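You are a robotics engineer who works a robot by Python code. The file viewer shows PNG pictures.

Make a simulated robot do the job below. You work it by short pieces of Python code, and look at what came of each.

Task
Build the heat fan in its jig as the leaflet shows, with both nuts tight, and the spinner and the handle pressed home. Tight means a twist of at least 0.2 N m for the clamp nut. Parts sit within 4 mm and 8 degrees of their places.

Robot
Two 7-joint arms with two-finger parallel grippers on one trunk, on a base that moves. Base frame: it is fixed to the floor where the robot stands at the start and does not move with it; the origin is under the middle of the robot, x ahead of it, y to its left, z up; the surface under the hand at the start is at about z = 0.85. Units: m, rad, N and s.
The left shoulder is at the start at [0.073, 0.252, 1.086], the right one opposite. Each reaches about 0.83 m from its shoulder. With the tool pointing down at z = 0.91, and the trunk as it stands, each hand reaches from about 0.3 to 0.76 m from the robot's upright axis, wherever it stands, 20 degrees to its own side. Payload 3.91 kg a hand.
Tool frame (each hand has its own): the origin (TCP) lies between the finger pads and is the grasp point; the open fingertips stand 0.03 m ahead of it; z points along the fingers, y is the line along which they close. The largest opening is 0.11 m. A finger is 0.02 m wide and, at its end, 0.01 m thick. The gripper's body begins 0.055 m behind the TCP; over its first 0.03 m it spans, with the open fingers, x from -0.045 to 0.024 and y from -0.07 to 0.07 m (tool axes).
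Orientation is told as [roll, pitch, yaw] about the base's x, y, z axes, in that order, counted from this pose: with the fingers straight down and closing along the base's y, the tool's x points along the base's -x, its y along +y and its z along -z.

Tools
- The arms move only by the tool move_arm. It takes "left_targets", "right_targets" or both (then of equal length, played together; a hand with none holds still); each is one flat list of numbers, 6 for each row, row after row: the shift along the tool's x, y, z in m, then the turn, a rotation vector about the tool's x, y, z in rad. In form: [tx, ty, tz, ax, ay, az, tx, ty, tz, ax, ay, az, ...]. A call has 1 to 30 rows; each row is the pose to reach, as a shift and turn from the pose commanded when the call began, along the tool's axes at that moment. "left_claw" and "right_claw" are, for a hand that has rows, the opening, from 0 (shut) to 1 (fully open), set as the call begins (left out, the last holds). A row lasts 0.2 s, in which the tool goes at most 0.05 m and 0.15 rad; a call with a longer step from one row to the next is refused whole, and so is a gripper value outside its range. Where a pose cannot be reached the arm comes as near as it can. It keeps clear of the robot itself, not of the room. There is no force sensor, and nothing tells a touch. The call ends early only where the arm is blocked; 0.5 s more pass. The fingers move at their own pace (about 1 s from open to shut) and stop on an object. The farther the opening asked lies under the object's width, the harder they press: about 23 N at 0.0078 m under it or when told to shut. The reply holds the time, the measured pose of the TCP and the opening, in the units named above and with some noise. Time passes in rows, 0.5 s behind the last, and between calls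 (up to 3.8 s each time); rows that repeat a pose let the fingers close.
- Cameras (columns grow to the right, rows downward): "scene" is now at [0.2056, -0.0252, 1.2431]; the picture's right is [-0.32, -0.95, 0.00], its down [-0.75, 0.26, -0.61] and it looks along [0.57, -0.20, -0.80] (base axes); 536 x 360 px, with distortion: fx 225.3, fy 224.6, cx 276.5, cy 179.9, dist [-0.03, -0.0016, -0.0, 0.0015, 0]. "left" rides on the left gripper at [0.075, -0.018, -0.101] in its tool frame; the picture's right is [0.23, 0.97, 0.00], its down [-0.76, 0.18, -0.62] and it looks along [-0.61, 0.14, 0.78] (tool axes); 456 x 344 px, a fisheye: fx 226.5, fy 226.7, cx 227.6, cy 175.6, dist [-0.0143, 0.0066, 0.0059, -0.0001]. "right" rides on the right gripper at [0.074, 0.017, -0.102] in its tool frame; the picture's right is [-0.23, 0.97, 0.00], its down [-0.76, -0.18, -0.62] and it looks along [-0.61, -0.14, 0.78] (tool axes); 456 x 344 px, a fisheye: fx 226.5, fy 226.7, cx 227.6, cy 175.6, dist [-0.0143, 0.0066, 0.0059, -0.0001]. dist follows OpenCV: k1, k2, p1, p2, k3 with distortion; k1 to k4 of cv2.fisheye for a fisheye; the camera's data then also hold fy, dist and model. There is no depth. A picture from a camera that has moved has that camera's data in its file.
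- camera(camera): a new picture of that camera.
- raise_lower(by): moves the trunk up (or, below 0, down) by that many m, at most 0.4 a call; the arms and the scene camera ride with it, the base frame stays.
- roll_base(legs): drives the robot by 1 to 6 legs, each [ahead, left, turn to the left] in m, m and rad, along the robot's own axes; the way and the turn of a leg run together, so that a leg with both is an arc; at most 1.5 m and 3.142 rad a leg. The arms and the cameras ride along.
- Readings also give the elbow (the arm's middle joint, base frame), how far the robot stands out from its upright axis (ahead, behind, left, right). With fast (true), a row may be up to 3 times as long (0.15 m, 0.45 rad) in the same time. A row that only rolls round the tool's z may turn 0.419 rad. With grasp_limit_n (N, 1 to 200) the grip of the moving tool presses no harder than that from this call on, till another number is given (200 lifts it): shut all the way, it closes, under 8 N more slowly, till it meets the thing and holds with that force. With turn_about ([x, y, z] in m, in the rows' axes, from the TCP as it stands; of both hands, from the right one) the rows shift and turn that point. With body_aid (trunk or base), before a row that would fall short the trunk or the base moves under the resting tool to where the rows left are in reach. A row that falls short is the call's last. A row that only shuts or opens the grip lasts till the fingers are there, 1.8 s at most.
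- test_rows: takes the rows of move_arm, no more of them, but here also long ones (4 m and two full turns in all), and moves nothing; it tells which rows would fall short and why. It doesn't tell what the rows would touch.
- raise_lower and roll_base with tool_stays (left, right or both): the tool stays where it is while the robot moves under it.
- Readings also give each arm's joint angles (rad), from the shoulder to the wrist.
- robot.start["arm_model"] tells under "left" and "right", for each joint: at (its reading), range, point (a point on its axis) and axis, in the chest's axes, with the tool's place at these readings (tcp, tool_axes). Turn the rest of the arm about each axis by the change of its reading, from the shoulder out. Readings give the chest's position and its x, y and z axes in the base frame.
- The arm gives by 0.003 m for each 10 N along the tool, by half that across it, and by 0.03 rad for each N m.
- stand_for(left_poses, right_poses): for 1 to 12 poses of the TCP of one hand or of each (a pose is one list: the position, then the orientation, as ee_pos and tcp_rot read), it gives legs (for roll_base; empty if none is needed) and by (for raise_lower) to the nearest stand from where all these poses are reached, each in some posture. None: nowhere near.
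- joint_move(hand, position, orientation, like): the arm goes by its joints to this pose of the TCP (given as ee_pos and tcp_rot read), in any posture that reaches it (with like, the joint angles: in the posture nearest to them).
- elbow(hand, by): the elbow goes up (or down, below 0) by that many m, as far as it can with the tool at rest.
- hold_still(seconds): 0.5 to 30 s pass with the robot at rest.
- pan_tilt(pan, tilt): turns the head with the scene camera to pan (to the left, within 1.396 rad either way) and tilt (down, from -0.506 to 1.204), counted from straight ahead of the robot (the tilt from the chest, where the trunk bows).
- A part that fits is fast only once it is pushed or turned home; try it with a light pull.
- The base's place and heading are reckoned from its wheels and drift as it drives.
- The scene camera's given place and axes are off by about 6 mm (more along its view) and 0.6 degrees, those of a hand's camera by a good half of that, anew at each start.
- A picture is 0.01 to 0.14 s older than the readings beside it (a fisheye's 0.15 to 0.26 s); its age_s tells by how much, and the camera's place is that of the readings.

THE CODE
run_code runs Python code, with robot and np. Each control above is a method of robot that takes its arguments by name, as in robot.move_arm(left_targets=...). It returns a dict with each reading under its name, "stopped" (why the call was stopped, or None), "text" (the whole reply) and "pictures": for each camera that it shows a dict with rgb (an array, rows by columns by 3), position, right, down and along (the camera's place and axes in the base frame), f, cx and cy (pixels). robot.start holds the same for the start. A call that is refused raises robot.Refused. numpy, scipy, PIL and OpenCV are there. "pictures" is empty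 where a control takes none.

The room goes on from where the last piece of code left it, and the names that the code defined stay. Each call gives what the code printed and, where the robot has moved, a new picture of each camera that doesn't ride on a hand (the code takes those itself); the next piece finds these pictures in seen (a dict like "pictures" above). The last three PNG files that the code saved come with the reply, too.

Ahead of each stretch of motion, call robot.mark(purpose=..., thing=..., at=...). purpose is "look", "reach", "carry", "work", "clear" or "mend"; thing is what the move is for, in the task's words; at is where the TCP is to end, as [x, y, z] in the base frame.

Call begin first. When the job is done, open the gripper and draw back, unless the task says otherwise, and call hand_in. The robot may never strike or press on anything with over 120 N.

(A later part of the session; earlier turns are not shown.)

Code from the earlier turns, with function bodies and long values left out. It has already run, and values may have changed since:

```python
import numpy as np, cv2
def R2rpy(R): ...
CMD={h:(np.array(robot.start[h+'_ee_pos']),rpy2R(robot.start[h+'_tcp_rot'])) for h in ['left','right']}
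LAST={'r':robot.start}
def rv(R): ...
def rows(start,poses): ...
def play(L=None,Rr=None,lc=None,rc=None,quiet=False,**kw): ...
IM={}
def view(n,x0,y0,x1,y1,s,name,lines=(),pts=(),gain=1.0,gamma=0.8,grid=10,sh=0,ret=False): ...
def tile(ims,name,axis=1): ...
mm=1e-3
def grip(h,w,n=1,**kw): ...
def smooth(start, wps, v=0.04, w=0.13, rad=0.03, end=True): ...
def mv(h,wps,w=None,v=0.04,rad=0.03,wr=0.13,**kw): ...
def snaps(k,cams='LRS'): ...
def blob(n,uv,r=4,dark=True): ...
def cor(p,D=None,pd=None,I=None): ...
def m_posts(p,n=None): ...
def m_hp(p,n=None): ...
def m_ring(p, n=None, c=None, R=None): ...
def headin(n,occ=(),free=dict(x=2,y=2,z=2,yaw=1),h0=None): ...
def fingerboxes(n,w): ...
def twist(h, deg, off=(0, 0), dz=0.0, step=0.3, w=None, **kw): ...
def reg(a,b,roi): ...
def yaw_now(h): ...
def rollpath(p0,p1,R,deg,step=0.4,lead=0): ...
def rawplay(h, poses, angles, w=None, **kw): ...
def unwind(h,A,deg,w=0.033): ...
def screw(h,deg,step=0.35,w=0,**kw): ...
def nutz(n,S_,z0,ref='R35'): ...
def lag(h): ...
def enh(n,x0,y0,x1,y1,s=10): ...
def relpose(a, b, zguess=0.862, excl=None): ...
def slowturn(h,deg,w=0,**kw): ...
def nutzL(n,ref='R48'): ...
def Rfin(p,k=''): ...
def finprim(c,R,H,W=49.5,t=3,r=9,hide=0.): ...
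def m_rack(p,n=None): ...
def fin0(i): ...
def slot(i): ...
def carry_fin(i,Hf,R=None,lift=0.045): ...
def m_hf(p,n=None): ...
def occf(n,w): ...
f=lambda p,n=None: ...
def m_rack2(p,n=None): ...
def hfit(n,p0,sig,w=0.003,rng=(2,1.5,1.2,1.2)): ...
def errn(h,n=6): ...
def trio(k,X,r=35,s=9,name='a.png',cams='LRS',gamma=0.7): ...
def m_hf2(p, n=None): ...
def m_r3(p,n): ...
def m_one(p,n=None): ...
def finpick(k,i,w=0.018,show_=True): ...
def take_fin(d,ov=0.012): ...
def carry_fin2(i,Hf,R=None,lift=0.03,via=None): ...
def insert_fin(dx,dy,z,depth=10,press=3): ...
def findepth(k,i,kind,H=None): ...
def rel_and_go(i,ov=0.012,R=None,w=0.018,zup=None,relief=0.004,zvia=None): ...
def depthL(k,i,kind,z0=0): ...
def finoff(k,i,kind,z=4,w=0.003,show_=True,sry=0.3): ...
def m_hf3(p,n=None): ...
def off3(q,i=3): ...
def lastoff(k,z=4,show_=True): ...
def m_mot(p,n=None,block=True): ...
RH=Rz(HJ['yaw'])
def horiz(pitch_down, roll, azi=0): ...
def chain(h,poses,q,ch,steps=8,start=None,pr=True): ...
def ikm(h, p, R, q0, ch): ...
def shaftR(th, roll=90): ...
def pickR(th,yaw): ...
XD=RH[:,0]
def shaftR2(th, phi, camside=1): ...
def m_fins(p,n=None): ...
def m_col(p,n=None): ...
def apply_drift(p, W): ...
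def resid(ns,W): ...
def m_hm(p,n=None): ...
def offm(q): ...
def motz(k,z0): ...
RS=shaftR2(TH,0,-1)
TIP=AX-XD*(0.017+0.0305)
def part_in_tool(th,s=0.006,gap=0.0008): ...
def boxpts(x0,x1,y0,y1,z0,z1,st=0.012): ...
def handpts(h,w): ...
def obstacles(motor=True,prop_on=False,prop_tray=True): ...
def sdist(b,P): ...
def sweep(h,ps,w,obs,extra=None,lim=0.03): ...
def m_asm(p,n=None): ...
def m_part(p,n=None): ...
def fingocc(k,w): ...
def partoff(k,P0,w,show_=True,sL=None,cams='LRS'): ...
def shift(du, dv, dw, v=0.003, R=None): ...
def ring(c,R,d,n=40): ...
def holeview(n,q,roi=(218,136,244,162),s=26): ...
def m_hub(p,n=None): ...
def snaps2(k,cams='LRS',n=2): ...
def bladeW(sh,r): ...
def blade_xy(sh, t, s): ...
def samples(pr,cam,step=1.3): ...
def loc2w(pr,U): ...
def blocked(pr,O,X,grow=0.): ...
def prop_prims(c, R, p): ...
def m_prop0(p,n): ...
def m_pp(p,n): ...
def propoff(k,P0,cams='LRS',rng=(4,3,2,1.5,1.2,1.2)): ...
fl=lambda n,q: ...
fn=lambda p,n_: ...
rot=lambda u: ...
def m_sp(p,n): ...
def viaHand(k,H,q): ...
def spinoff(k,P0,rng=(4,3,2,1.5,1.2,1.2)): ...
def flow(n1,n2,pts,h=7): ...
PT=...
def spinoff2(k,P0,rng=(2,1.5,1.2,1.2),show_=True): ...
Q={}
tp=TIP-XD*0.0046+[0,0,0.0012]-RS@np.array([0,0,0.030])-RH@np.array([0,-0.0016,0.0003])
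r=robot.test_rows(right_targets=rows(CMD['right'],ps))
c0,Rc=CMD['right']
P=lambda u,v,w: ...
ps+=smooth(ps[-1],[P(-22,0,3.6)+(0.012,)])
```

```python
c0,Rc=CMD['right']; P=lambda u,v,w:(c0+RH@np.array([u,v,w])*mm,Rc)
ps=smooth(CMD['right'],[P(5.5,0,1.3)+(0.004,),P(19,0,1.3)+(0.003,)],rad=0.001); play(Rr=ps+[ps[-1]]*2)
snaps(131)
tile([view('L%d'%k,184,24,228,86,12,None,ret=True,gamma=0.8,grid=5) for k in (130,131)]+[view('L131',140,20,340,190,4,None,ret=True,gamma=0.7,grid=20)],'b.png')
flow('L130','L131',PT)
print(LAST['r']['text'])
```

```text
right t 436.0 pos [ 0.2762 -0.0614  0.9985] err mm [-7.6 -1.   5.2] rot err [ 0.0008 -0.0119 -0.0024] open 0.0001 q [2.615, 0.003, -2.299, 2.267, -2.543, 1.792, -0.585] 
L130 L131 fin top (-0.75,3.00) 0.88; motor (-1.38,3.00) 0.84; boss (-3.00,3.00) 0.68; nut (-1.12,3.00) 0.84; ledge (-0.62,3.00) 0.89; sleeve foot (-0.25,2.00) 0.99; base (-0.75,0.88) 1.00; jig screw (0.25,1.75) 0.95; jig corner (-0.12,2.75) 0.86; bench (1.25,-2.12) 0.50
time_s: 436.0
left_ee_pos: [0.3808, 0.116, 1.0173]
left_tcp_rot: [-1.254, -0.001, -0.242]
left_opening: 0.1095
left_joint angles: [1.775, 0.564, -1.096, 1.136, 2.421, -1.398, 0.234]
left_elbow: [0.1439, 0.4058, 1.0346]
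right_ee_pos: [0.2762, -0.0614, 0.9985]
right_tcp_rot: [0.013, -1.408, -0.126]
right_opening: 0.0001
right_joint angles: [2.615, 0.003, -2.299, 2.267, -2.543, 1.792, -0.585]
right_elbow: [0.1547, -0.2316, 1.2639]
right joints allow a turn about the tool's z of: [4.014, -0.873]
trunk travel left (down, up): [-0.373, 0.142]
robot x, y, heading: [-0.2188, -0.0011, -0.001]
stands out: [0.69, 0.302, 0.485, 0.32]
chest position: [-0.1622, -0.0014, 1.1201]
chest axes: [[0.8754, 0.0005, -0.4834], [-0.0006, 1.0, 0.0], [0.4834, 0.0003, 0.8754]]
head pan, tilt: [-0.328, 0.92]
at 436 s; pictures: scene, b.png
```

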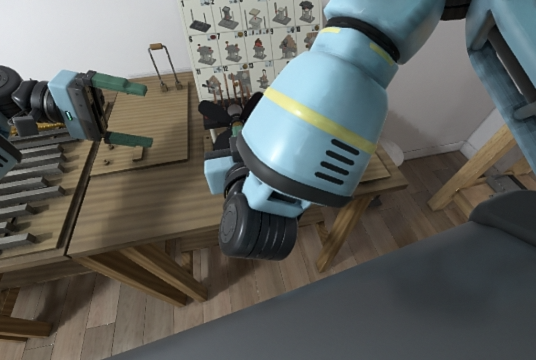

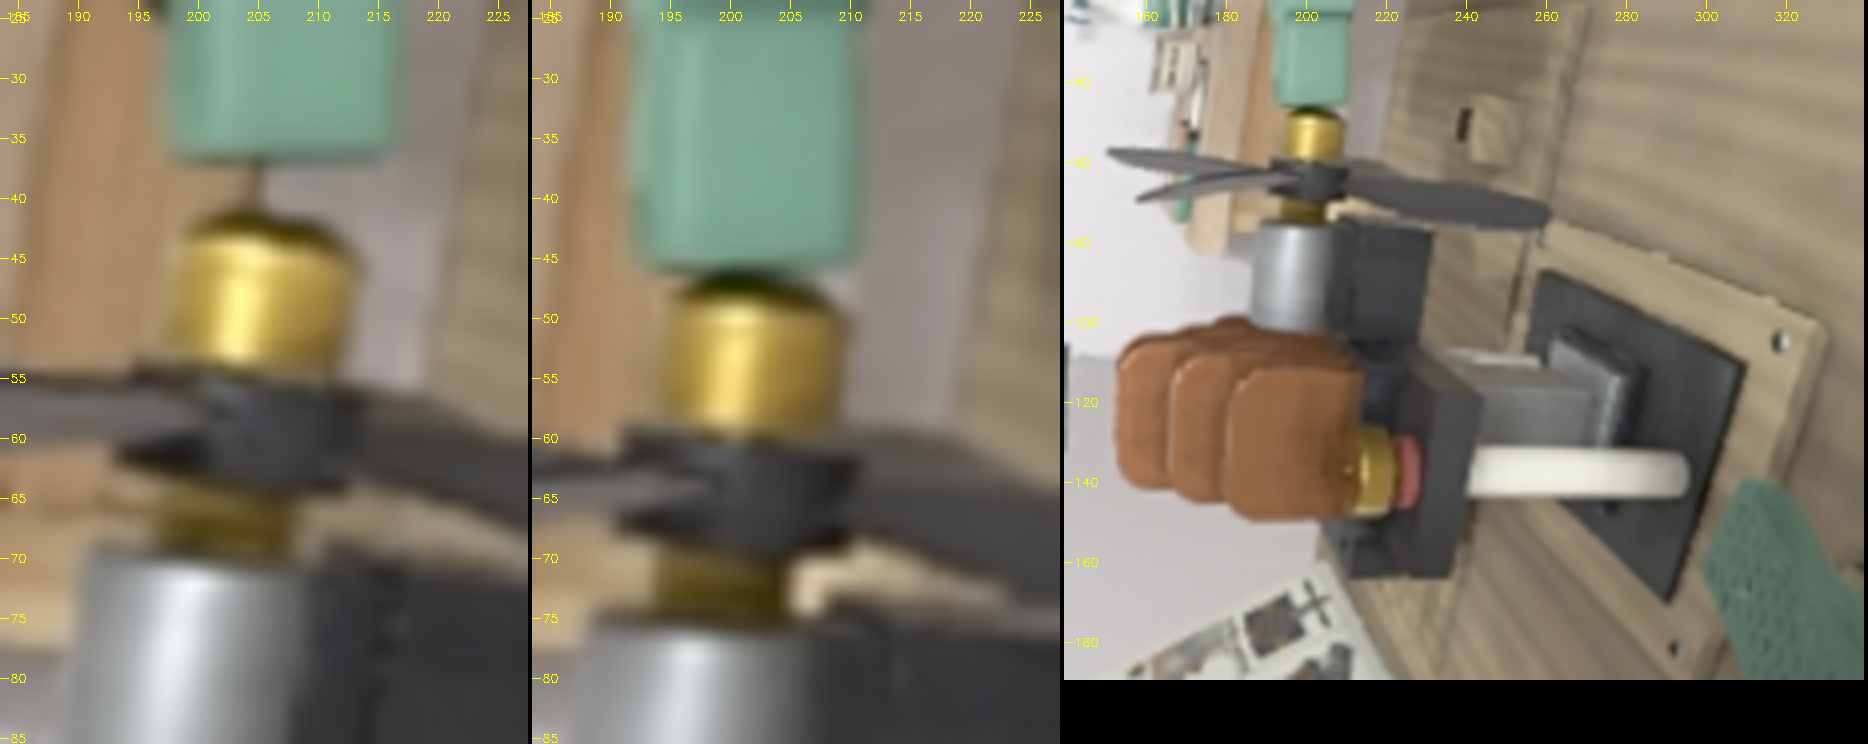

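```python
c0,Rc=CMD['right']; P=lambda u,v,w:(c0+RH@np.array([u,v,w])*mm,Rc)
play(Rr=[P(1.5,0,0),P(3,0,0),P(4.5,0,0),P(5,0,0),P(5,0,0),P(5,0,0)])
snaps(132)
tile([view('L%d'%k,184,24,228,86,12,None,ret=True,gamma=0.8,grid=5) for k in (131,132)]+[view('L132',140,20,340,190,4,None,ret=True,gamma=0.7,grid=20)],'b.png')
PT2={k:(u,v+3) for k,(u,v) in PT.items()}; PT2['base']=(308,112); PT2['base rear']=(290,168); PT2['screw rear']=(292,181)
flow('L131','L132',PT2)
print(LAST['r']['text'].split('\n')[-4:-1])
```

```text
right t 437.3 pos [ 0.2782 -0.0618  1.0003] err mm [-10.5  -0.8   7. ] rot err [ 0.0012 -0.02   -0.0005] open 0.0001 q [2.616, 0.005, -2.304, 2.26, -2.552, 1.789, -0.586] 
L131 L132 fin top (-0.12,2.88) 1.00; motor (-1.12,2.50) 1.00; boss (-1.50,2.00) 0.97; nut (-1.00,2.25) 0.96; ledge (-0.75,2.00) 0.98; sleeve foot (-0.38,0.62) 0.99; base (0.00,0.50) 0.99; jig screw (0.25,0.62) 0.97; jig corner (-0.38,0.75) 0.90; bench (-0.12,3.00) 0.86; base rear (0.25,0.50) 1.00; screw rear (0.50,0.38) 0.95
['stands out: [0.689, 0.302, 0.485, 0.32]', 'chest position: [-0.1622, -0.0005, 1.12]', 'chest axes: [[0.8758, 0.0005, -0.4827], [-0.0006, 1.0, -0.0001], [0.4827, 0.0004, 0.8758]]']
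at 437 s; pictures: scene, b.png
```

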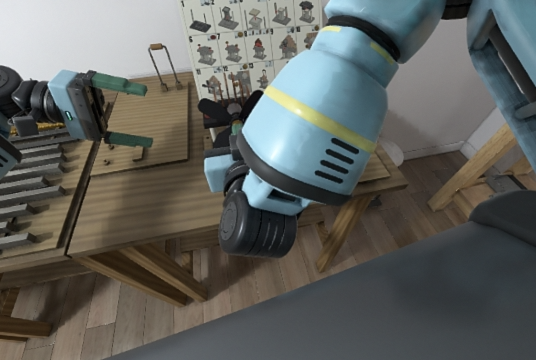

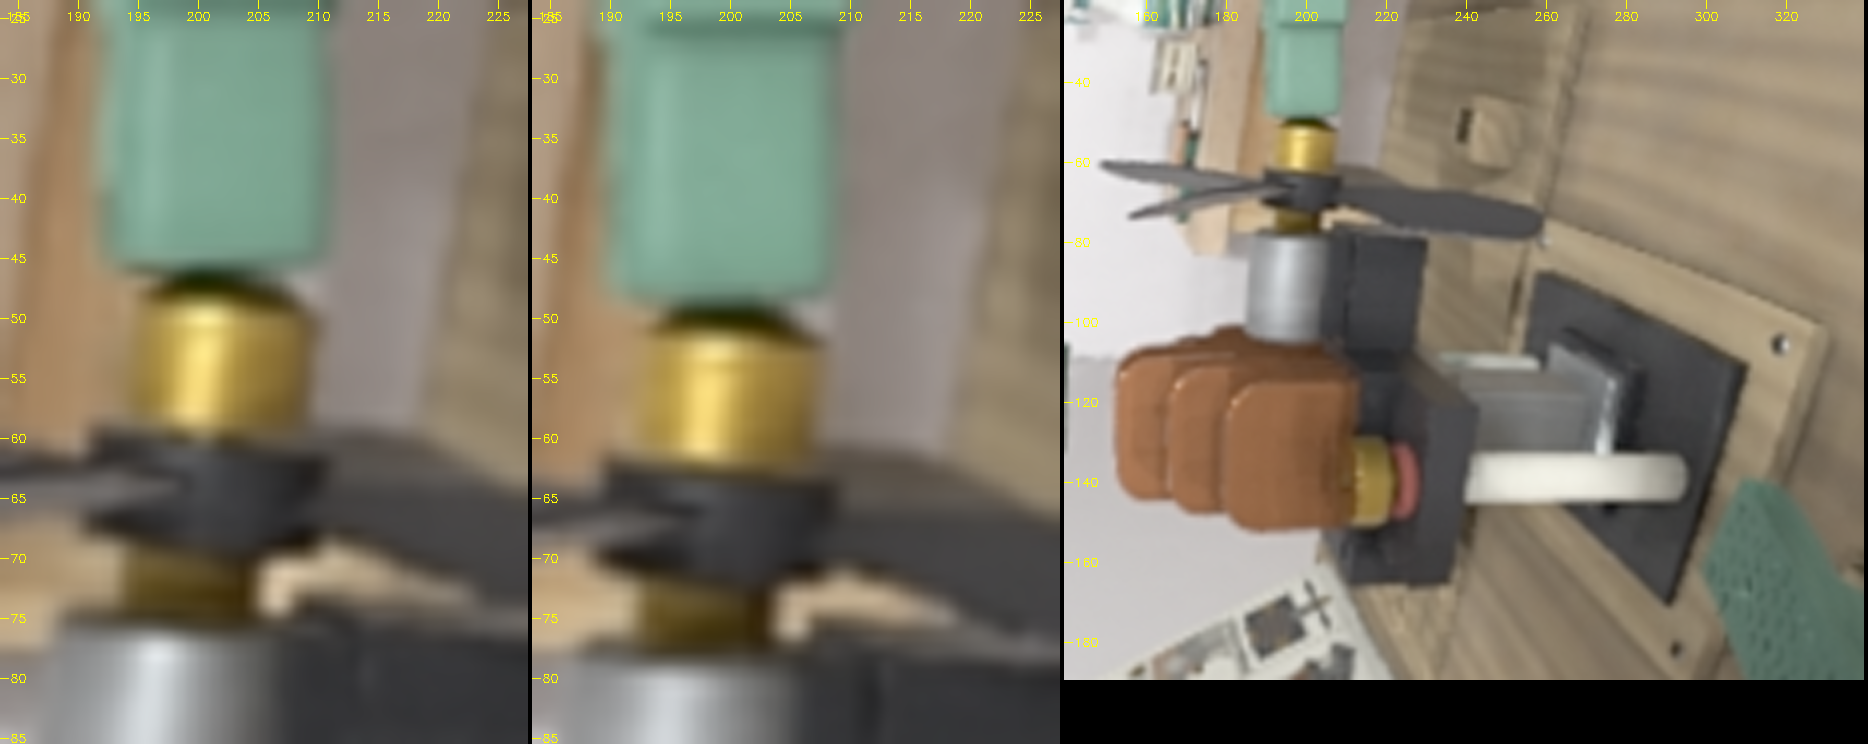

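```python
c0,Rc=CMD['right']
robot.mark(purpose='clear',thing='spinner',at=list(c0-XD*0.026))
mv('right',[(c0-XD*0.026,Rc,0.005)])
snaps(133)
print(PT,PT2)
flow('L130','L133',PT); flow('L130','L133',PT2)
tile([view('L%d'%k,150,60,400,280,3,None,ret=True,grid=0) for k in (130,133)],'a.png')
```

```text
right t 439.0 pos [ 0.2618 -0.0592  0.9934] err mm [-1.1 -1.1  0.1] rot err [ 0.0011 -0.0009 -0.0003] open 0.0001 q [2.604, -0.014, -2.279, 2.299, -2.517, 1.834, -0.564] 
{'fin top': (156, 130), 'motor': (190, 92), 'boss': (233, 74), 'nut': (216, 124), 'ledge': (226, 156), 'sleeve foot': (294, 134), 'base': (300, 104), 'jig screw': (319, 100), 'jig corner': (259, 76), 'bench': (168, 52)} {'fin top': (156, 133), 'motor': (190, 95), 'boss': (233, 77), 'nut': (216, 127), 'ledge': (226, 159), 'sleeve foot': (294, 137), 'base': (308, 112), 'jig screw': (319, 103), 'jig corner': (259, 79), 'bench': (168, 55), 'base rear': (290, 168), 'screw rear': (292, 181)}
L130 L133 fin top (0.25,0.00) 1.00; motor (0.25,0.00) 1.00; boss (0.12,0.12) 0.99; nut (0.00,0.12) 0.99; ledge (0.38,0.00) 0.99; sleeve foot (0.25,0.00) 1.00; base (0.00,-0.12) 1.00; jig screw (0.25,0.00) 0.99; jig corner (0.12,0.12) 0.99; bench (0.25,0.12) 0.98
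L130 L133 fin top (0.25,0.00) 1.00; motor (0.25,0.00) 1.00; boss (0.25,0.12) 0.99; nut (0.00,0.12) 0.97; ledge (0.25,0.12) 0.99; sleeve foot (0.25,0.00) 1.00; base (0.25,0.00) 1.00; jig screw (0.25,0.00) 0.99; jig corner (0.12,0.12) 0.99; bench (0.38,0.12) 0.97; base rear (-1.50,-1.25) 0.90; screw rear (0.38,0.12) 0.95
at 439 s; pictures: scene, a.png
```

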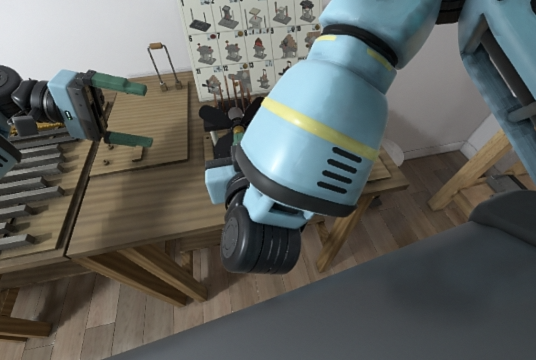

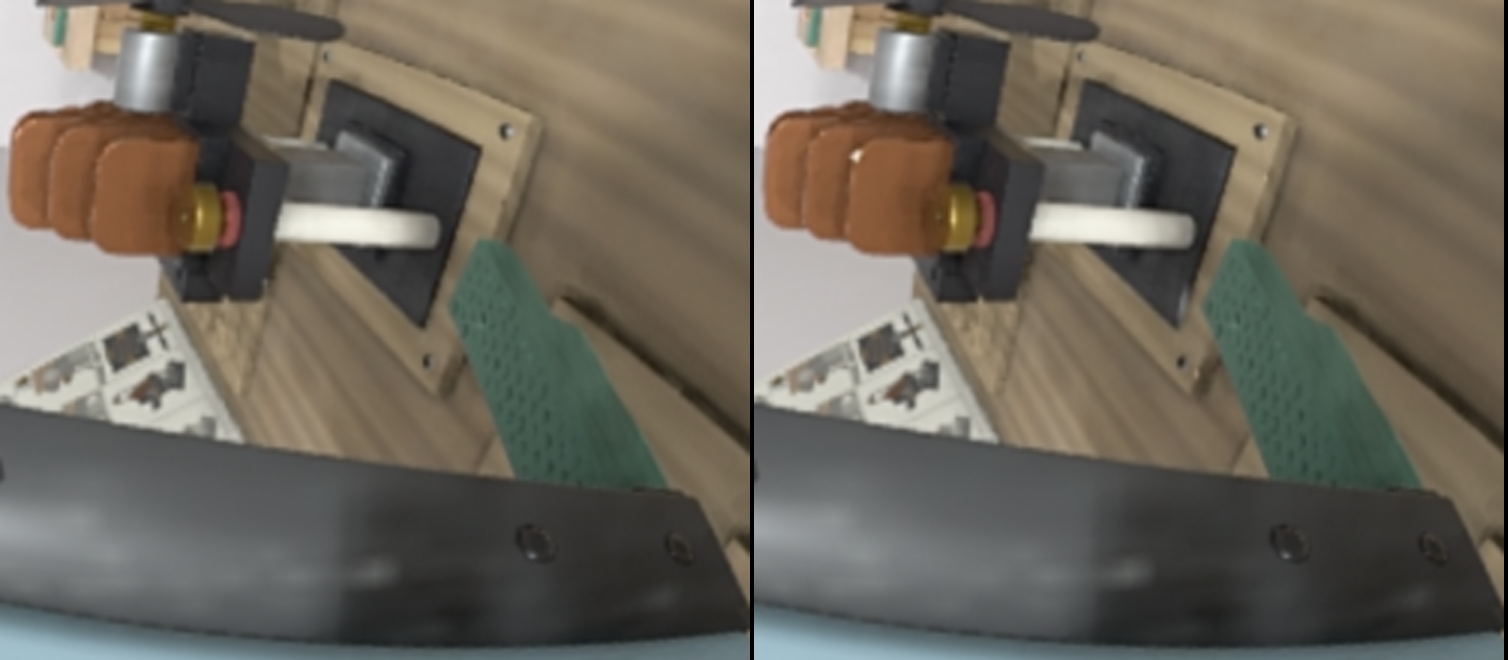

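```python
tile([view('L%d'%k,175,10,240,100,7,None,ret=True,grid=10) for k in (130,132,133)],'a.png')
print([k for k in IM.keys() if k[0]=='L' and k[1:].isdigit() and int(k[1:])>=118])
tile([view('L%d'%k,175,10,240,100,5,None,ret=True,grid=10) for k in (125,126,127,128,129)],'b.png')
tile([view('R%d'%k,100,60,360,300,3,None,ret=True,grid=0) for k in (130,133)],'c.png')
```

```text
['L118', 'L119', 'L120', 'L121', 'L122', 'L123', 'L124', 'L125', 'L126', 'L127', 'L128', 'L129', 'L130', 'L131', 'L132', 'L133']
at 439 s; pictures: a.png, b.png, c.png
```

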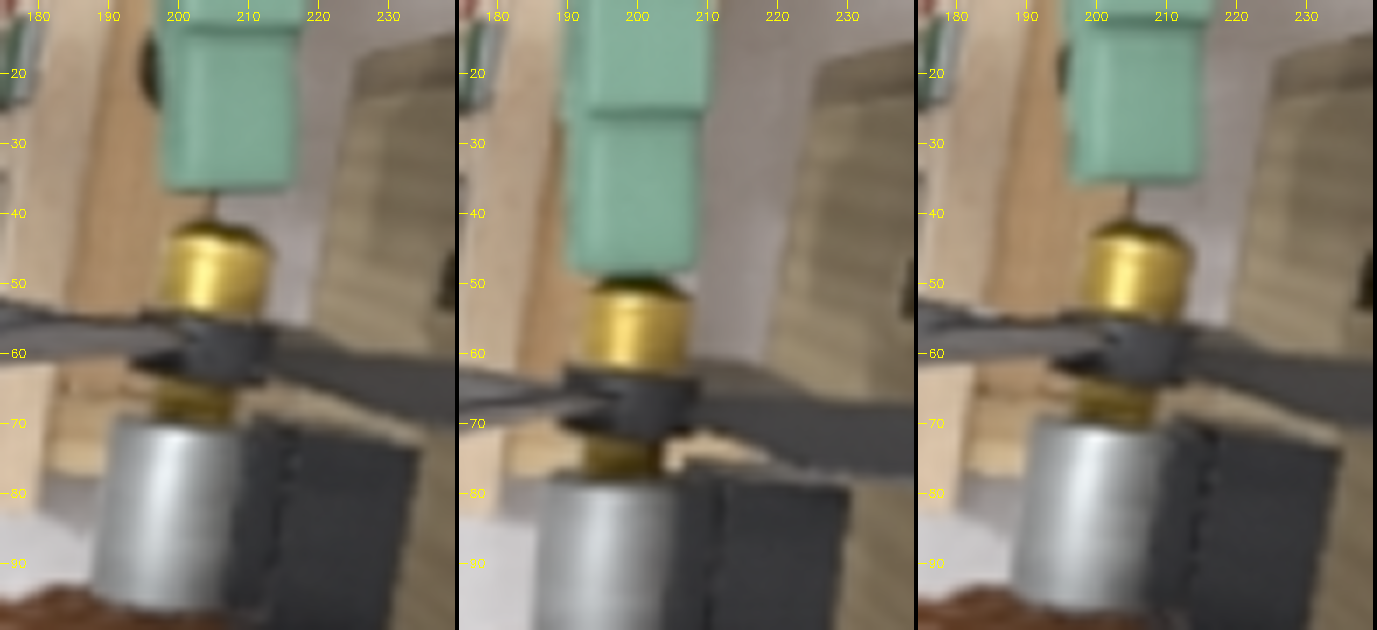

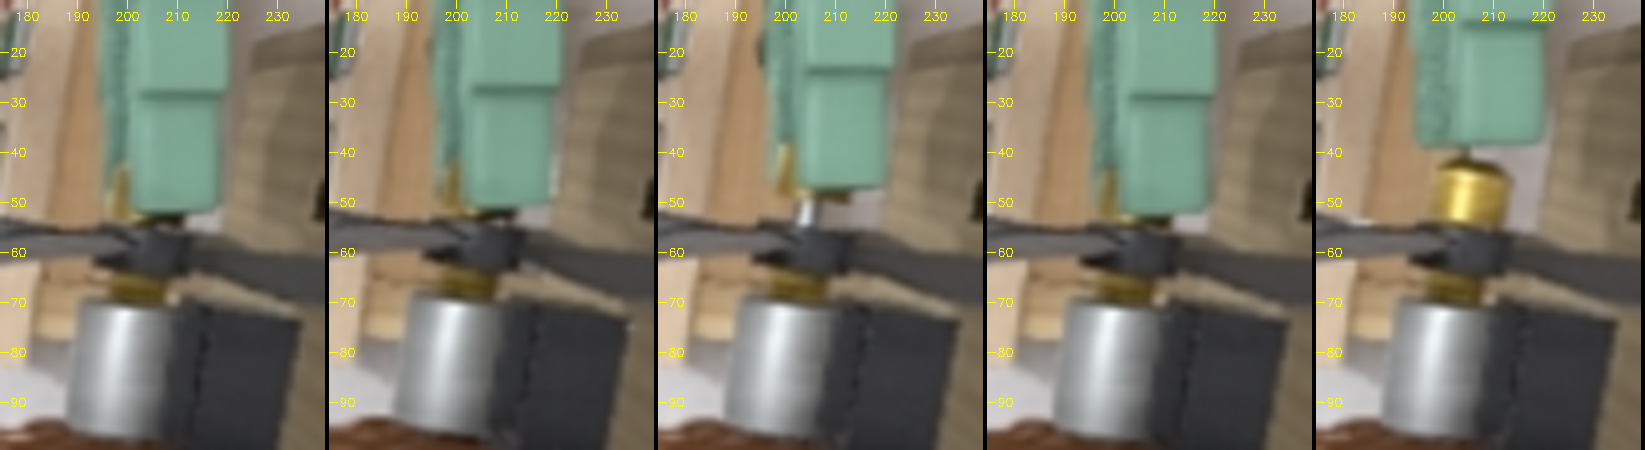

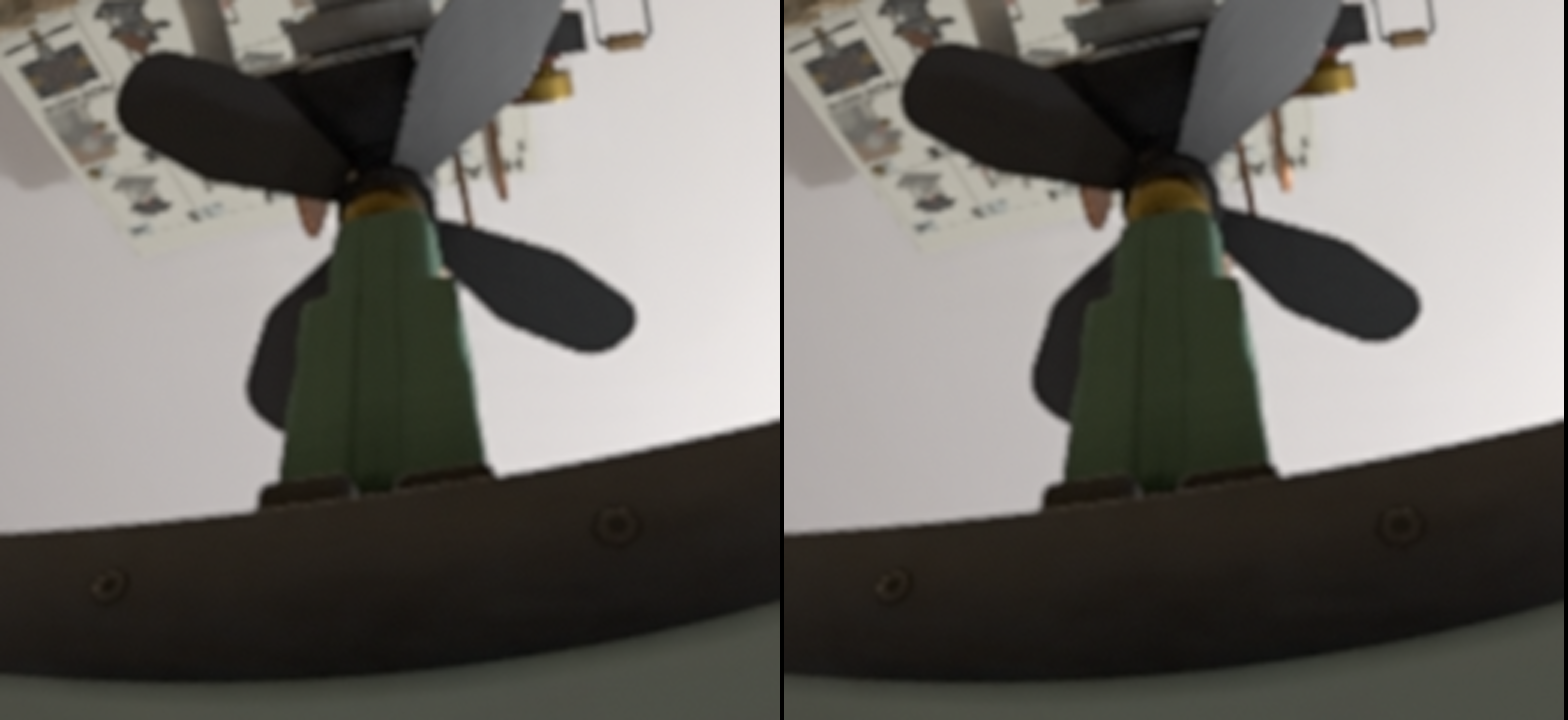

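```python
PT3={'fin top':(156,130),'motor':(198,84),'boss':(233,74),'nut':(216,124),'ledge':(226,156),'hub':(204,60),'sleeve foot':(294,134),'jig screw':(319,100)}
def flowb(n1,n2,pts,h=6,m=10):
    a=IM[n1]['rgb'].mean(2).astype(np.float32); b=IM[n2]['rgb'].mean(2).astype(np.float32); o=[]
    for nm,(u,v) in pts.items():
        T=cv2.resize(a[v-h:v+h+1,u-h:u+h+1],None,fx=10,fy=10,interpolation=cv2.INTER_CUBIC); I=cv2.resize(b[v-h-m:v+h+m+1,u-h-m:u+h+m+1],None,fx=10,fy=10,interpolation=cv2.INTER_CUBIC)
        S=cv2.matchTemplate(I,T,cv2.TM_CCOEFF_NORMED); j,i=np.unravel_index(S.argmax(),S.shape); o.append('%s (%.1f,%.1f)'%(nm,i/10-m,j/10-m))
    print(n2,'; '.join(o))
for k in range(119,134):
    t,R=IM['R%d'%k]['tcp'] if 'R%d'%k in IM else (np.zeros(3),0)
    print(k,np.round(RH.T@(t-TIP)*1e3,1),end=' ')
    flowb('L130','L%d'%k,PT3)
print(Q)
```

```text
loat64(400.0031653955244), 'y': np.float64(-75.32795416959085), 'z': np.float64(947.701384048444), 'yaw': np.float64(-6.447352636823687), 'W': 57.7, 'L': 139, 'eh': 13, 'bl': 82, 'bh': 24.3, 'mx': 37.8, 'my': 31.5, 'mh': 24.2, 'lx': 19.8, 'ly': 67.5, 'lh': 19.3, 'so': 15, 'so2': 15.5, 'sox': 48.2, 'hd': 6.5, 'sp': 56, 'hhd': 6.3, 'hx': 38.8, 'hy': 24, 'sl': 50.5, 'sw': 3.6, 'pitch': 14, 'rx': np.float64(0.0665531301911162), 'ry': np.float64(-0.3336279522998346), 'jx': np.float64(398.81677229073324), 'jy': np.float64(-75.42011944714372), 'jyaw': np.float64(-5.4287369566460315), 'd0': 0.8, 'd1': 0.8, 'd2': 0.8, 'd3': 0.8, 'd4': 0.8, 'd5': 0.8, 'mox': np.float64(47.00087803536488), 'moy': np.float64(-0.6482901725662579), 'moz': np.float64(38.86806503165791), 'mry': np.float64(0.45305294489550396), 'mrz': np.float64(-0.48444826785034917), 'D': 28, 'Lm': 34, 'ds': 5, 'Ls': np.float64(30.45584872400501), 'fl': 34, 'fw': 22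, 'fh': 16, 'fh0': 10, 'u': np.float64(-10.092130751197557), 'v': np.float64(-0.9032618706588235), 'w': np.float64(0.40724349543451327), 'pry': np.float64(-0.3200847085496065), 'prz': np.float64(-0.006398782706374885), 'ang': np.float64(46.741612217147456), 'cu': 28.6, 'xL': np.float64(0.2621747357714054), 'xR': np.float64(-0.13997543380387117), 'xS': np.float64(-1.2470788088599036), 'yL': 0.0, 'yR': np.float64(-1.099010574267691), 'yS': np.float64(-0.04750055786174017), 'zL': np.float64(-0.22139719569566715), 'zR': np.float64(-1.082636598900953), 'zS': 0.0, 'hu': np.float64(21.018326634456262), 'hv': 0, 'hw': -0.4, 'sD': 20, 'sh': 11.6, 'sry': 0, 'srz': 0}, 124: {'x': np.float64(400.0031653955244), 'y': np.float64(-75.32795416959085), 'z': np.float64(947.701384048444), 'yaw': np.float64(-6.447352636823687), 'W': 57.7, 'L': 139, 'eh': 13, 'bl': 82, 'bh': 24.3, 'mx': 37.8, 'my': 31.5, 'mh': 24.2, 'lx': 19.8, 'ly': 67.5, 'lh': 19.3, 'so': 15, 'so2': 15.5, 'sox': 48.2, 'hd': 6.5, 'sp': 56, 'hhd': 6.3, 'hx': 38.8, 'hy': 24, 'sl': 50.5, 'sw': 3.6, 'pitch': 14, 'rx': np.float64(0.0665531301911162), 'ry': np.float64(-0.3336279522998346), 'jx': np.float64(398.81677229073324), 'jy': np.float64(-75.42011944714372), 'jyaw': np.float64(-5.4287369566460315), 'd0': 0.8, 'd1': 0.8, 'd2': 0.8, 'd3': 0.8, 'd4': 0.8, 'd5': 0.8, 'mox': np.float64(46.103468635563885), 'moy': np.float64(-0.34309892673504694), 'moz': np.float64(39.663853818705896), 'mry': np.float64(2.1845649329209214), 'mrz': np.float64(-0.6470720190767609), 'D': 28, 'Lm': 34, 'ds': 5, 'Ls': np.float64(30.45584872400501), 'fl': 34, 'fw': 22, 'fh': 16, 'fh0': 10, 'u': np.float64(-10.209893483827761), 'v': np.float64(-0.5687631430136403), 'w': np.float64(0.08492535247823375), 'pry': np.float64(-0.5743892161898385), 'prz': np.float64(0.3058691728756827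), 'ang': np.float64(46.82289584845282), 'cu': 28.6, 'xL': np.float64(2.4962060222169886), 'xR': np.float64(1.0188590961457888), 'xS': np.float64(2.1817262017541132), 'yL': 0.0, 'yR': np.float64(-0.3800549891552678), 'yS': np.float64(-0.2826118441085124), 'zL': np.float64(0.87094166352423), 'zR': np.float64(-0.974408948153003), 'zS': 0.0, 'hu': np.float64(21.2627492347203), 'hv': 0, 'hw': -0.4, 'sD': 20, 'sh': 11.6, 'sry': 0, 'srz': 0}, 125: {'x': np.float64(400.0031653955244), 'y': np.float64(-75.32795416959085), 'z': np.float64(947.701384048444), 'yaw': np.float64(-6.447352636823687), 'W': 57.7, 'L': 139, 'eh': 13, 'bl': 82, 'bh': 24.3, 'mx': 37.8, 'my': 31.5, 'mh': 24.2, 'lx': 19.8, 'ly': 67.5, 'lh': 19.3, 'so': 15, 'so2': 15.5, 'sox': 48.2, 'hd': 6.5, 'sp': 56, 'hhd': 6.3, 'hx': 38.8, 'hy': 24, 'sl': 50.5, 'sw': 3.6, 'pitch': 14, 'rx': np.float64(0.0665531301911162), 'ry': np.float64(-0.3336279522998346), 'jx': np.float64(398.81677229073324), 'jy': np.float64(-75.42011944714372), 'jyaw': np.float64(-5.4287369566460315), 'd0': 0.8, 'd1': 0.8, 'd2': 0.8, 'd3': 0.8, 'd4': 0.8, 'd5': 0.8, 'mox': np.float64(47.0054533878), 'moy': np.float64(-0.6967808218117881), 'moz': np.float64(39.26052491614336), 'mry': np.float64(0.6087128308447425), 'mrz': np.float64(-0.5427470489402075), 'D': 28, 'Lm': 34, 'ds': 5, 'Ls': np.float64(30.45584872400501), 'fl': 34, 'fw': 22, 'fh': 16, 'fh0': 10, 'u': np.float64(-10.481058386687936), 'v': np.float64(-0.8553348314924252), 'w': np.float64(1.2885276430836707), 'pry': np.float64(0.23112411038104036), 'prz': np.float64(0.013708274941309297), 'ang': np.float64(46.88705459179539), 'cu': 28.6, 'xL': np.float64(0.4604046324495283), 'xR': np.float64(-0.851748187831238), 'xS': np.float64(-1.4277069735233032), 'yL': 0.0, 'yR': np.float64(0.11120176663392858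), 'yS': np.float64(0.05890837205999998), 'zL': np.float64(-0.8169838184726997), 'zR': np.float64(-1.1335385172381611), 'zS': 0.0, 'hu': np.float64(21.119110702290957), 'hv': 0, 'hw': -0.4, 'sD': 20, 'sh': 11.6, 'sry': 0, 'srz': 0}, 126: {'x': np.float64(400.0031653955244), 'y': np.float64(-75.32795416959085), 'z': np.float64(947.701384048444), 'yaw': np.float64(-6.447352636823687), 'W': 57.7, 'L': 139, 'eh': 13, 'bl': 82, 'bh': 24.3, 'mx': 37.8, 'my': 31.5, 'mh': 24.2, 'lx': 19.8, 'ly': 67.5, 'lh': 19.3, 'so': 15, 'so2': 15.5, 'sox': 48.2, 'hd': 6.5, 'sp': 56, 'hhd': 6.3, 'hx': 38.8, 'hy': 24, 'sl': 50.5, 'sw': 3.6, 'pitch': 14, 'rx': np.float64(0.0665531301911162), 'ry': np.float64(-0.3336279522998346), 'jx': np.float64(398.81677229073324), 'jy': np.float64(-75.42011944714372), 'jyaw': np.float64(-5.4287369566460315), 'd0': 0.8, 'd1': 0.8, 'd2': 0.8, 'd3': 0.8, 'd4': 0.8, 'd5': 0.8, 'mox': np.float64(47.59447105430139), 'moy': np.float64(-0.6605613283617056), 'moz': np.float64(39.03927193123993), 'mry': np.float64(0.1662308773214434), 'mrz': np.float64(-0.5481709231049051), 'D': 28, 'Lm': 34, 'ds': 5, 'Ls': np.float64(30.45584872400501), 'fl': 34, 'fw': 22, 'fh': 16, 'fh0': 10, 'u': np.float64(-9.491105802180268), 'v': np.float64(-0.9095499472485775), 'w': np.float64(0.806234615916689), 'pry': np.float64(-0.2249847792875317), 'prz': np.float64(0.04212728944061381), 'ang': np.float64(46.934102592457066), 'cu': 28.6, 'xL': np.float64(0.2915495509766548), 'xR': np.float64(-1.0610452493344158), 'xS': np.float64(-1.647473634339586), 'yL': 0.0, 'yR': np.float64(-0.5270233611628389), 'yS': np.float64(0.19772554939786302), 'zL': np.float64(-0.2735043334693092), 'zR': np.float64(-1.0110377065125857), 'zS': 0.0, 'hu': np.float64(20.747319575646053), 'hv': 0, 'hw': -0.4, 'sD': 20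, 'sh': 11.6, 'sry': 0, 'srz': 0}, 127: {'x': np.float64(400.0031653955244), 'y': np.float64(-75.32795416959085), 'z': np.float64(947.701384048444), 'yaw': np.float64(-6.447352636823687), 'W': 57.7, 'L': 139, 'eh': 13, 'bl': 82, 'bh': 24.3, 'mx': 37.8, 'my': 31.5, 'mh': 24.2, 'lx': 19.8, 'ly': 67.5, 'lh': 19.3, 'so': 15, 'so2': 15.5, 'sox': 48.2, 'hd': 6.5, 'sp': 56, 'hhd': 6.3, 'hx': 38.8, 'hy': 24, 'sl': 50.5, 'sw': 3.6, 'pitch': 14, 'rx': np.float64(0.0665531301911162), 'ry': np.float64(-0.3336279522998346), 'jx': np.float64(398.81677229073324), 'jy': np.float64(-75.42011944714372), 'jyaw': np.float64(-5.4287369566460315), 'd0': 0.8, 'd1': 0.8, 'd2': 0.8, 'd3': 0.8, 'd4': 0.8, 'd5': 0.8, 'mox': np.float64(47.27076389440163), 'moy': np.float64(-0.5541761919839205), 'moz': np.float64(38.88574123680778), 'mry': np.float64(-0.759632849526958), 'mrz': np.float64(-0.9946472361390473), 'D': 28, 'Lm': 34, 'ds': 5, 'Ls': np.float64(30.45584872400501), 'fl': 34, 'fw': 22, 'fh': 16, 'fh0': 10, 'u': np.float64(-10.06888768244953), 'v': np.float64(-1.0420821952497763), 'w': np.float64(3.36590826248792), 'pry': np.float64(0.859578387452468), 'prz': np.float64(0.043171846808420525), 'ang': np.float64(47.07509544209819), 'cu': 28.6, 'xL': np.float64(0.3971375144149652), 'xR': np.float64(-3.549988074752687), 'xS': np.float64(-0.8504752346761731), 'yL': 0.0, 'yR': np.float64(-0.3942621052246396), 'yS': np.float64(0.0637202411173604), 'zL': np.float64(-0.2427952433197435), 'zR': np.float64(-1.3773291218813553), 'zS': 0.0, 'hu': np.float64(20.725196084435495), 'hv': 0, 'hw': -0.4, 'sD': 20, 'sh': 11.6, 'sry': 0, 'srz': 0}}
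at 439 s; pictures: none, as the robot has not moved
```

```python
for k in range(119,134):
    t,R=IM['R%d'%k]['tcp'] if 'R%d'%k in IM else (np.zeros(3),0)
    print(k,np.round(RH.T@(t-TIP)*1e3,1),end=' ')
    flowb('L130','L%d'%k,PT3)
```

```text
119 [-34.8   0.2   2.3] L119 fin top (0.0,0.0); motor (0.0,0.0); boss (-0.3,-0.1); nut (0.0,0.3); ledge (0.0,0.0); hub (-0.2,0.3); sleeve foot (0.0,0.1); jig screw (0.0,0.0)
120 [-32.8   0.4   2.3] L120 fin top (0.0,0.0); motor (0.0,-0.1); boss (-0.3,-0.1); nut (-0.1,0.5); ledge (0.0,0.0); hub (-0.2,0.2); sleeve foot (0.0,0.0); jig screw (0.0,0.0)
121 [-33.1  -0.9   0.5] L121 fin top (0.0,0.0); motor (0.0,-0.1); boss (-0.1,0.0); nut (0.0,0.4); ledge (0.0,0.0); hub (-0.2,0.2); sleeve foot (0.0,0.1); jig screw (-0.1,0.0)
122 [-30.5  -1.4   1.9] L122 fin top (0.0,0.0); motor (-0.1,0.2); boss (-0.3,-0.1); nut (0.0,0.1); ledge (0.0,0.0); hub (-0.3,0.2); sleeve foot (0.0,0.1); jig screw (0.0,0.0)
123 [-22.4  -0.5   1.3] L123 fin top (0.0,0.1); motor (0.0,0.1); boss (-0.2,0.1); nut (-0.1,0.3); ledge (0.0,0.0); hub (0.1,0.2); sleeve foot (0.0,0.1); jig screw (0.0,0.0)
124 [-17.7  -0.3   3. ] L124 fin top (0.0,4.0); motor (-1.3,3.3); boss (-1.7,3.1); nut (-1.1,3.3); ledge (-0.5,2.9); hub (-2.7,3.6); sleeve foot (-0.2,1.5); jig screw (0.1,1.2)
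125 [-21.6   0.5   1.3] L125 fin top (0.1,0.0); motor (0.0,0.2); boss (0.1,0.2); nut (0.0,-0.1); ledge (0.1,0.0); hub (-0.2,0.7); sleeve foot (0.1,-0.2); jig screw (0.1,0.0)
126 [-24.   -1.    0.7] L126 fin top (-0.1,-0.2); motor (-0.1,-0.5); boss (-0.2,-0.6); nut (-0.1,0.7); ledge (-0.1,-0.3); hub (0.1,-0.6); sleeve foot (0.1,0.0); jig screw (0.0,-0.2)
127 [-28.8   0.    0.5] L127 fin top (0.0,0.1); motor (0.2,-0.2); boss (0.0,0.1); nut (0.0,0.0); ledge (-0.1,0.2); hub (0.3,0.0); sleeve foot (0.1,0.1); jig screw (0.0,0.1)
128 [-20.5  -0.5   1.2] L128 fin top (0.0,0.2); motor (0.1,0.2); boss (0.0,0.3); nut (0.0,0.2); ledge (-0.1,0.2); hub (-0.2,0.3); sleeve foot (0.2,0.2); jig screw (0.1,0.3)
129 [-40.    0.4   4.1] L129 fin top (0.1,0.1); motor (0.1,-0.1); boss (-0.1,0.0); nut (0.0,0.0); ledge (0.0,0.1); hub (0.0,0.1); sleeve foot (0.0,0.0); jig screw (0.0,0.1)
130 [-40.1   0.4   4.1] L130 fin top (0.0,0.0); motor (0.0,0.0); boss (0.0,0.0); nut (0.0,0.0); ledge (0.0,0.0); hub (0.0,0.0); sleeve foot (0.0,0.0); jig screw (0.0,0.0)
131 [-29.2  -0.1  10.8] L131 fin top (0.0,6.0); motor (-2.2,5.4); boss (-2.7,4.4); nut (-1.2,5.3); ledge (-0.5,4.1); hub (-3.8,5.3); sleeve foot (-0.4,2.1); jig screw (0.2,1.8)
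132 [-27.2  -0.3  12.6] L132 fin top (-0.1,9.0); motor (-3.5,8.0); boss (-4.2,6.5); nut (-2.3,7.8); ledge (-2.3,6.0); hub (-5.3,8.0); sleeve foot (-0.9,2.4); jig screw (0.5,2.3)
133 [-43.8   0.5   5.7] L133 fin top (0.2,-0.1); motor (0.4,-0.1); boss (0.2,0.2); nut (0.0,0.1); ledge (0.4,0.0); hub (0.3,0.0); sleeve foot (0.2,0.0); jig screw (0.2,0.0)
at 439 s; pictures: none, as the robot has not moved
```

```python
for k in (125,128,133): print(k,R2rpy(IM['R%d'%k]['tcp'][1]), np.round(rv(IM['R%d'%k]['tcp'][1]@RS.T),4))
c0,Rc=CMD['right']; print(np.round(RH.T@(c0-TIP)*1e3,1))
print({k:v for k,v in IM['R128'].items() if k not in('rgb',)}.keys())
```

```text
125 [ 0.003 -1.398 -0.115] [ 0.0003 -0.0018 -0.0012]
128 [ 0.006 -1.396 -0.117] [ 0.0011  0.0001 -0.0003]
133 [ 0.007 -1.397 -0.118] [ 0.0011 -0.0009 -0.0003]
[-42.8   1.7   5.6]
dict_keys(['position', 'right', 'down', 'along', 'f', 'cx', 'cy', 'fy', 'dist', 'model', 'age_s', 'cam', 'tcp', 'open', 'pd0', 'pd'])
at 439 s; pictures: none, as the robot has not moved
```

```python
print(IM['R128']['open'],IM['R125']['open'],IM['R129']['open'])
HP=lambda u,v,w: TIP+RH@np.array([u,v,w])*mm
robot.mark(purpose='reach',thing='spinner',at=list(HP(-21.6,1.0,1.2)))
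ps=smooth(CMD['right'],[(HP(-42.5,1.3,1.5),RS,0.0012),(HP(-21.6,1.0,1.2),RS,0.007)],rad=0.002)
print(len(ps),[round(float((RH.T@(p-TIP))[0]*1e3),1) for p,_ in ps])
play(Rr=ps,rc=0.032/0.11)
snaps(134,'LR')
tile([view('L134',175,10,240,100,6,None,ret=True,grid=10),view('R134',160,80,300,190,5,None,ret=True,grid=0)],'a.png')
```

```text
0.0192 0.0192 0.0303
7 [-42.7, -42.6, -42.3, -40.1, -33.2, -26.3, -21.6]
right t 440.7 pos [ 0.2847 -0.0619  0.9898] err mm [ 0.8 -0.7  0.9] rot err [0.0012 0.0011 0.0007] open 0.0318 q [2.601, 0.005, -2.318, 2.248, -2.557, 1.773, -0.583]
at 441 s; pictures: scene, a.png
```

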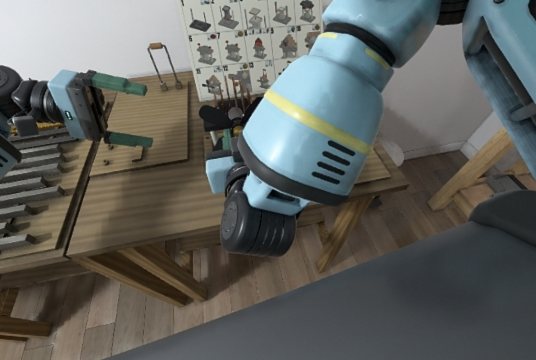

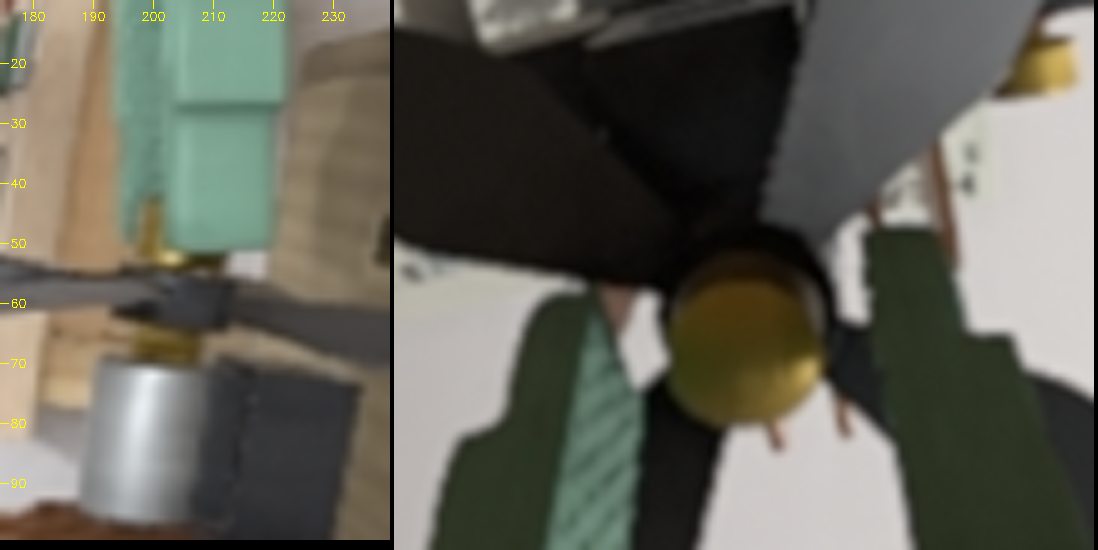

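```python
grip('right',0.0145,n=2)
snaps(135,'LR')
c0,Rc=CMD['right']
robot.mark(purpose='work',thing='spinner',at=list(c0-XD*0.003))
shift(-3,0,0,v=0.001)
snaps(136,'LR')
for k in (134,135,136):
    t,R=IM['R%d'%k]['tcp']; print(k,np.round(RH.T@(t-TIP)*1e3,1),end=' '); flowb('L133','L%d'%k,PT3)
flowb('L135','L136',{'finger':(210,27)})
tile([view('L%d'%k,175,10,240,100,7,None,ret=True,grid=10) for k in (135,136)],'a.png')
```

```text
right t 441.5 pos [ 0.2846 -0.0619  0.9898] err mm [ 0.7 -0.7  0.9] rot err [ 0.0008 -0.0008  0.0008] open 0.0194 q [2.601, 0.005, -2.318, 2.248, -2.557, 1.772, -0.585] 
right t 442.8 pos [ 0.2809 -0.063   0.9897] err mm [-0.  -2.2  0.8] rot err [ 0.0008 -0.0008  0.0008] open 0.0193 q [2.599, 0.002, -2.313, 2.258, -2.552, 1.784, -0.578] 
134 [-20.7   0.4   2.1] L134 fin top (-0.2,-0.1); motor (-0.3,0.0); boss (-0.2,-0.1); nut (-0.1,0.3); ledge (-0.2,-0.1); hub (-0.4,-0.2); sleeve foot (-0.1,0.0); jig screw (-0.2,0.0)
135 [-20.8   0.3   2.1] L135 fin top (-0.2,0.0); motor (-0.4,0.3); boss (-0.2,-0.1); nut (-0.1,0.2); ledge (-0.2,-0.1); hub (-0.3,-0.2); sleeve foot (-0.2,0.1); jig screw (-0.2,0.0)
136 [-24.4  -1.2   2. ] L136 fin top (-0.5,-0.4); motor (-0.7,-0.5); boss (-0.2,-1.0); nut (-0.1,1.1); ledge (-0.3,-0.4); hub (-0.1,-1.1); sleeve foot (-0.2,-0.1); jig screw (-0.3,-0.3)
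L136 finger (0.2,-1.9)
at 443 s; pictures: scene, a.png
```

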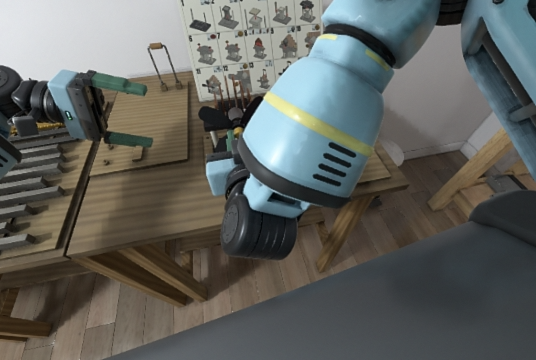

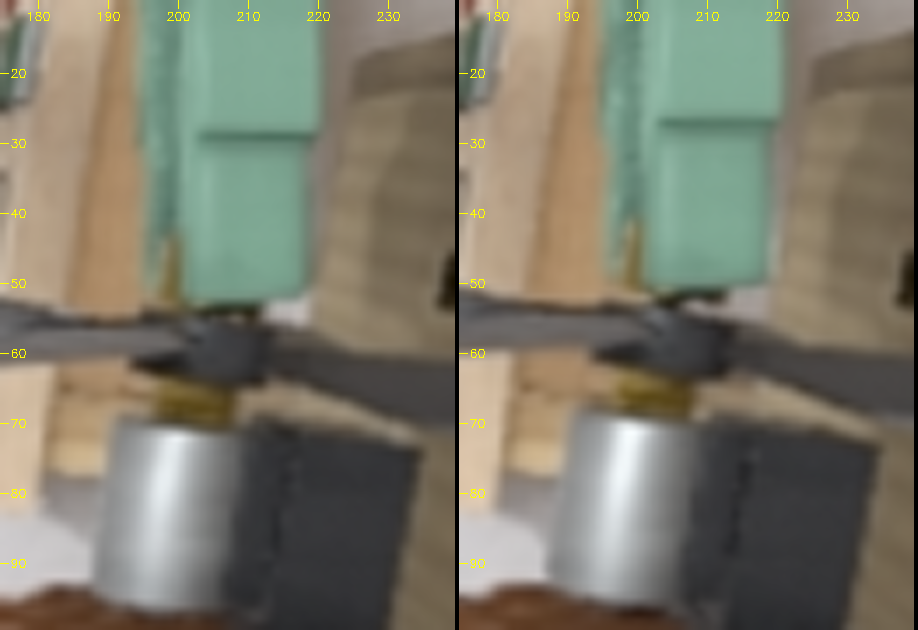

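```python
tile([view('L%d'%k,188,38,222,72,14,None,ret=True,grid=5,gamma=0.6) for k in (135,136,126)],'a.png')
tile([view('R%d'%k,190,100,270,175,8,None,ret=True,grid=10,gamma=0.55) for k in (135,136)],'b.png')
flowb('R135','R136',{'spin':(230,152),'spin top':(228,135),'fingL':(203,142),'fingR':(255,128),'blade':(245,112)},h=6,m=5)
```

```text
R136 spin (0.0,0.6); spin top (-0.1,-0.1); fingL (0.5,-0.7); fingR (0.0,-0.1); blade (-0.3,-0.4)
at 443 s; pictures: a.png, b.png
```

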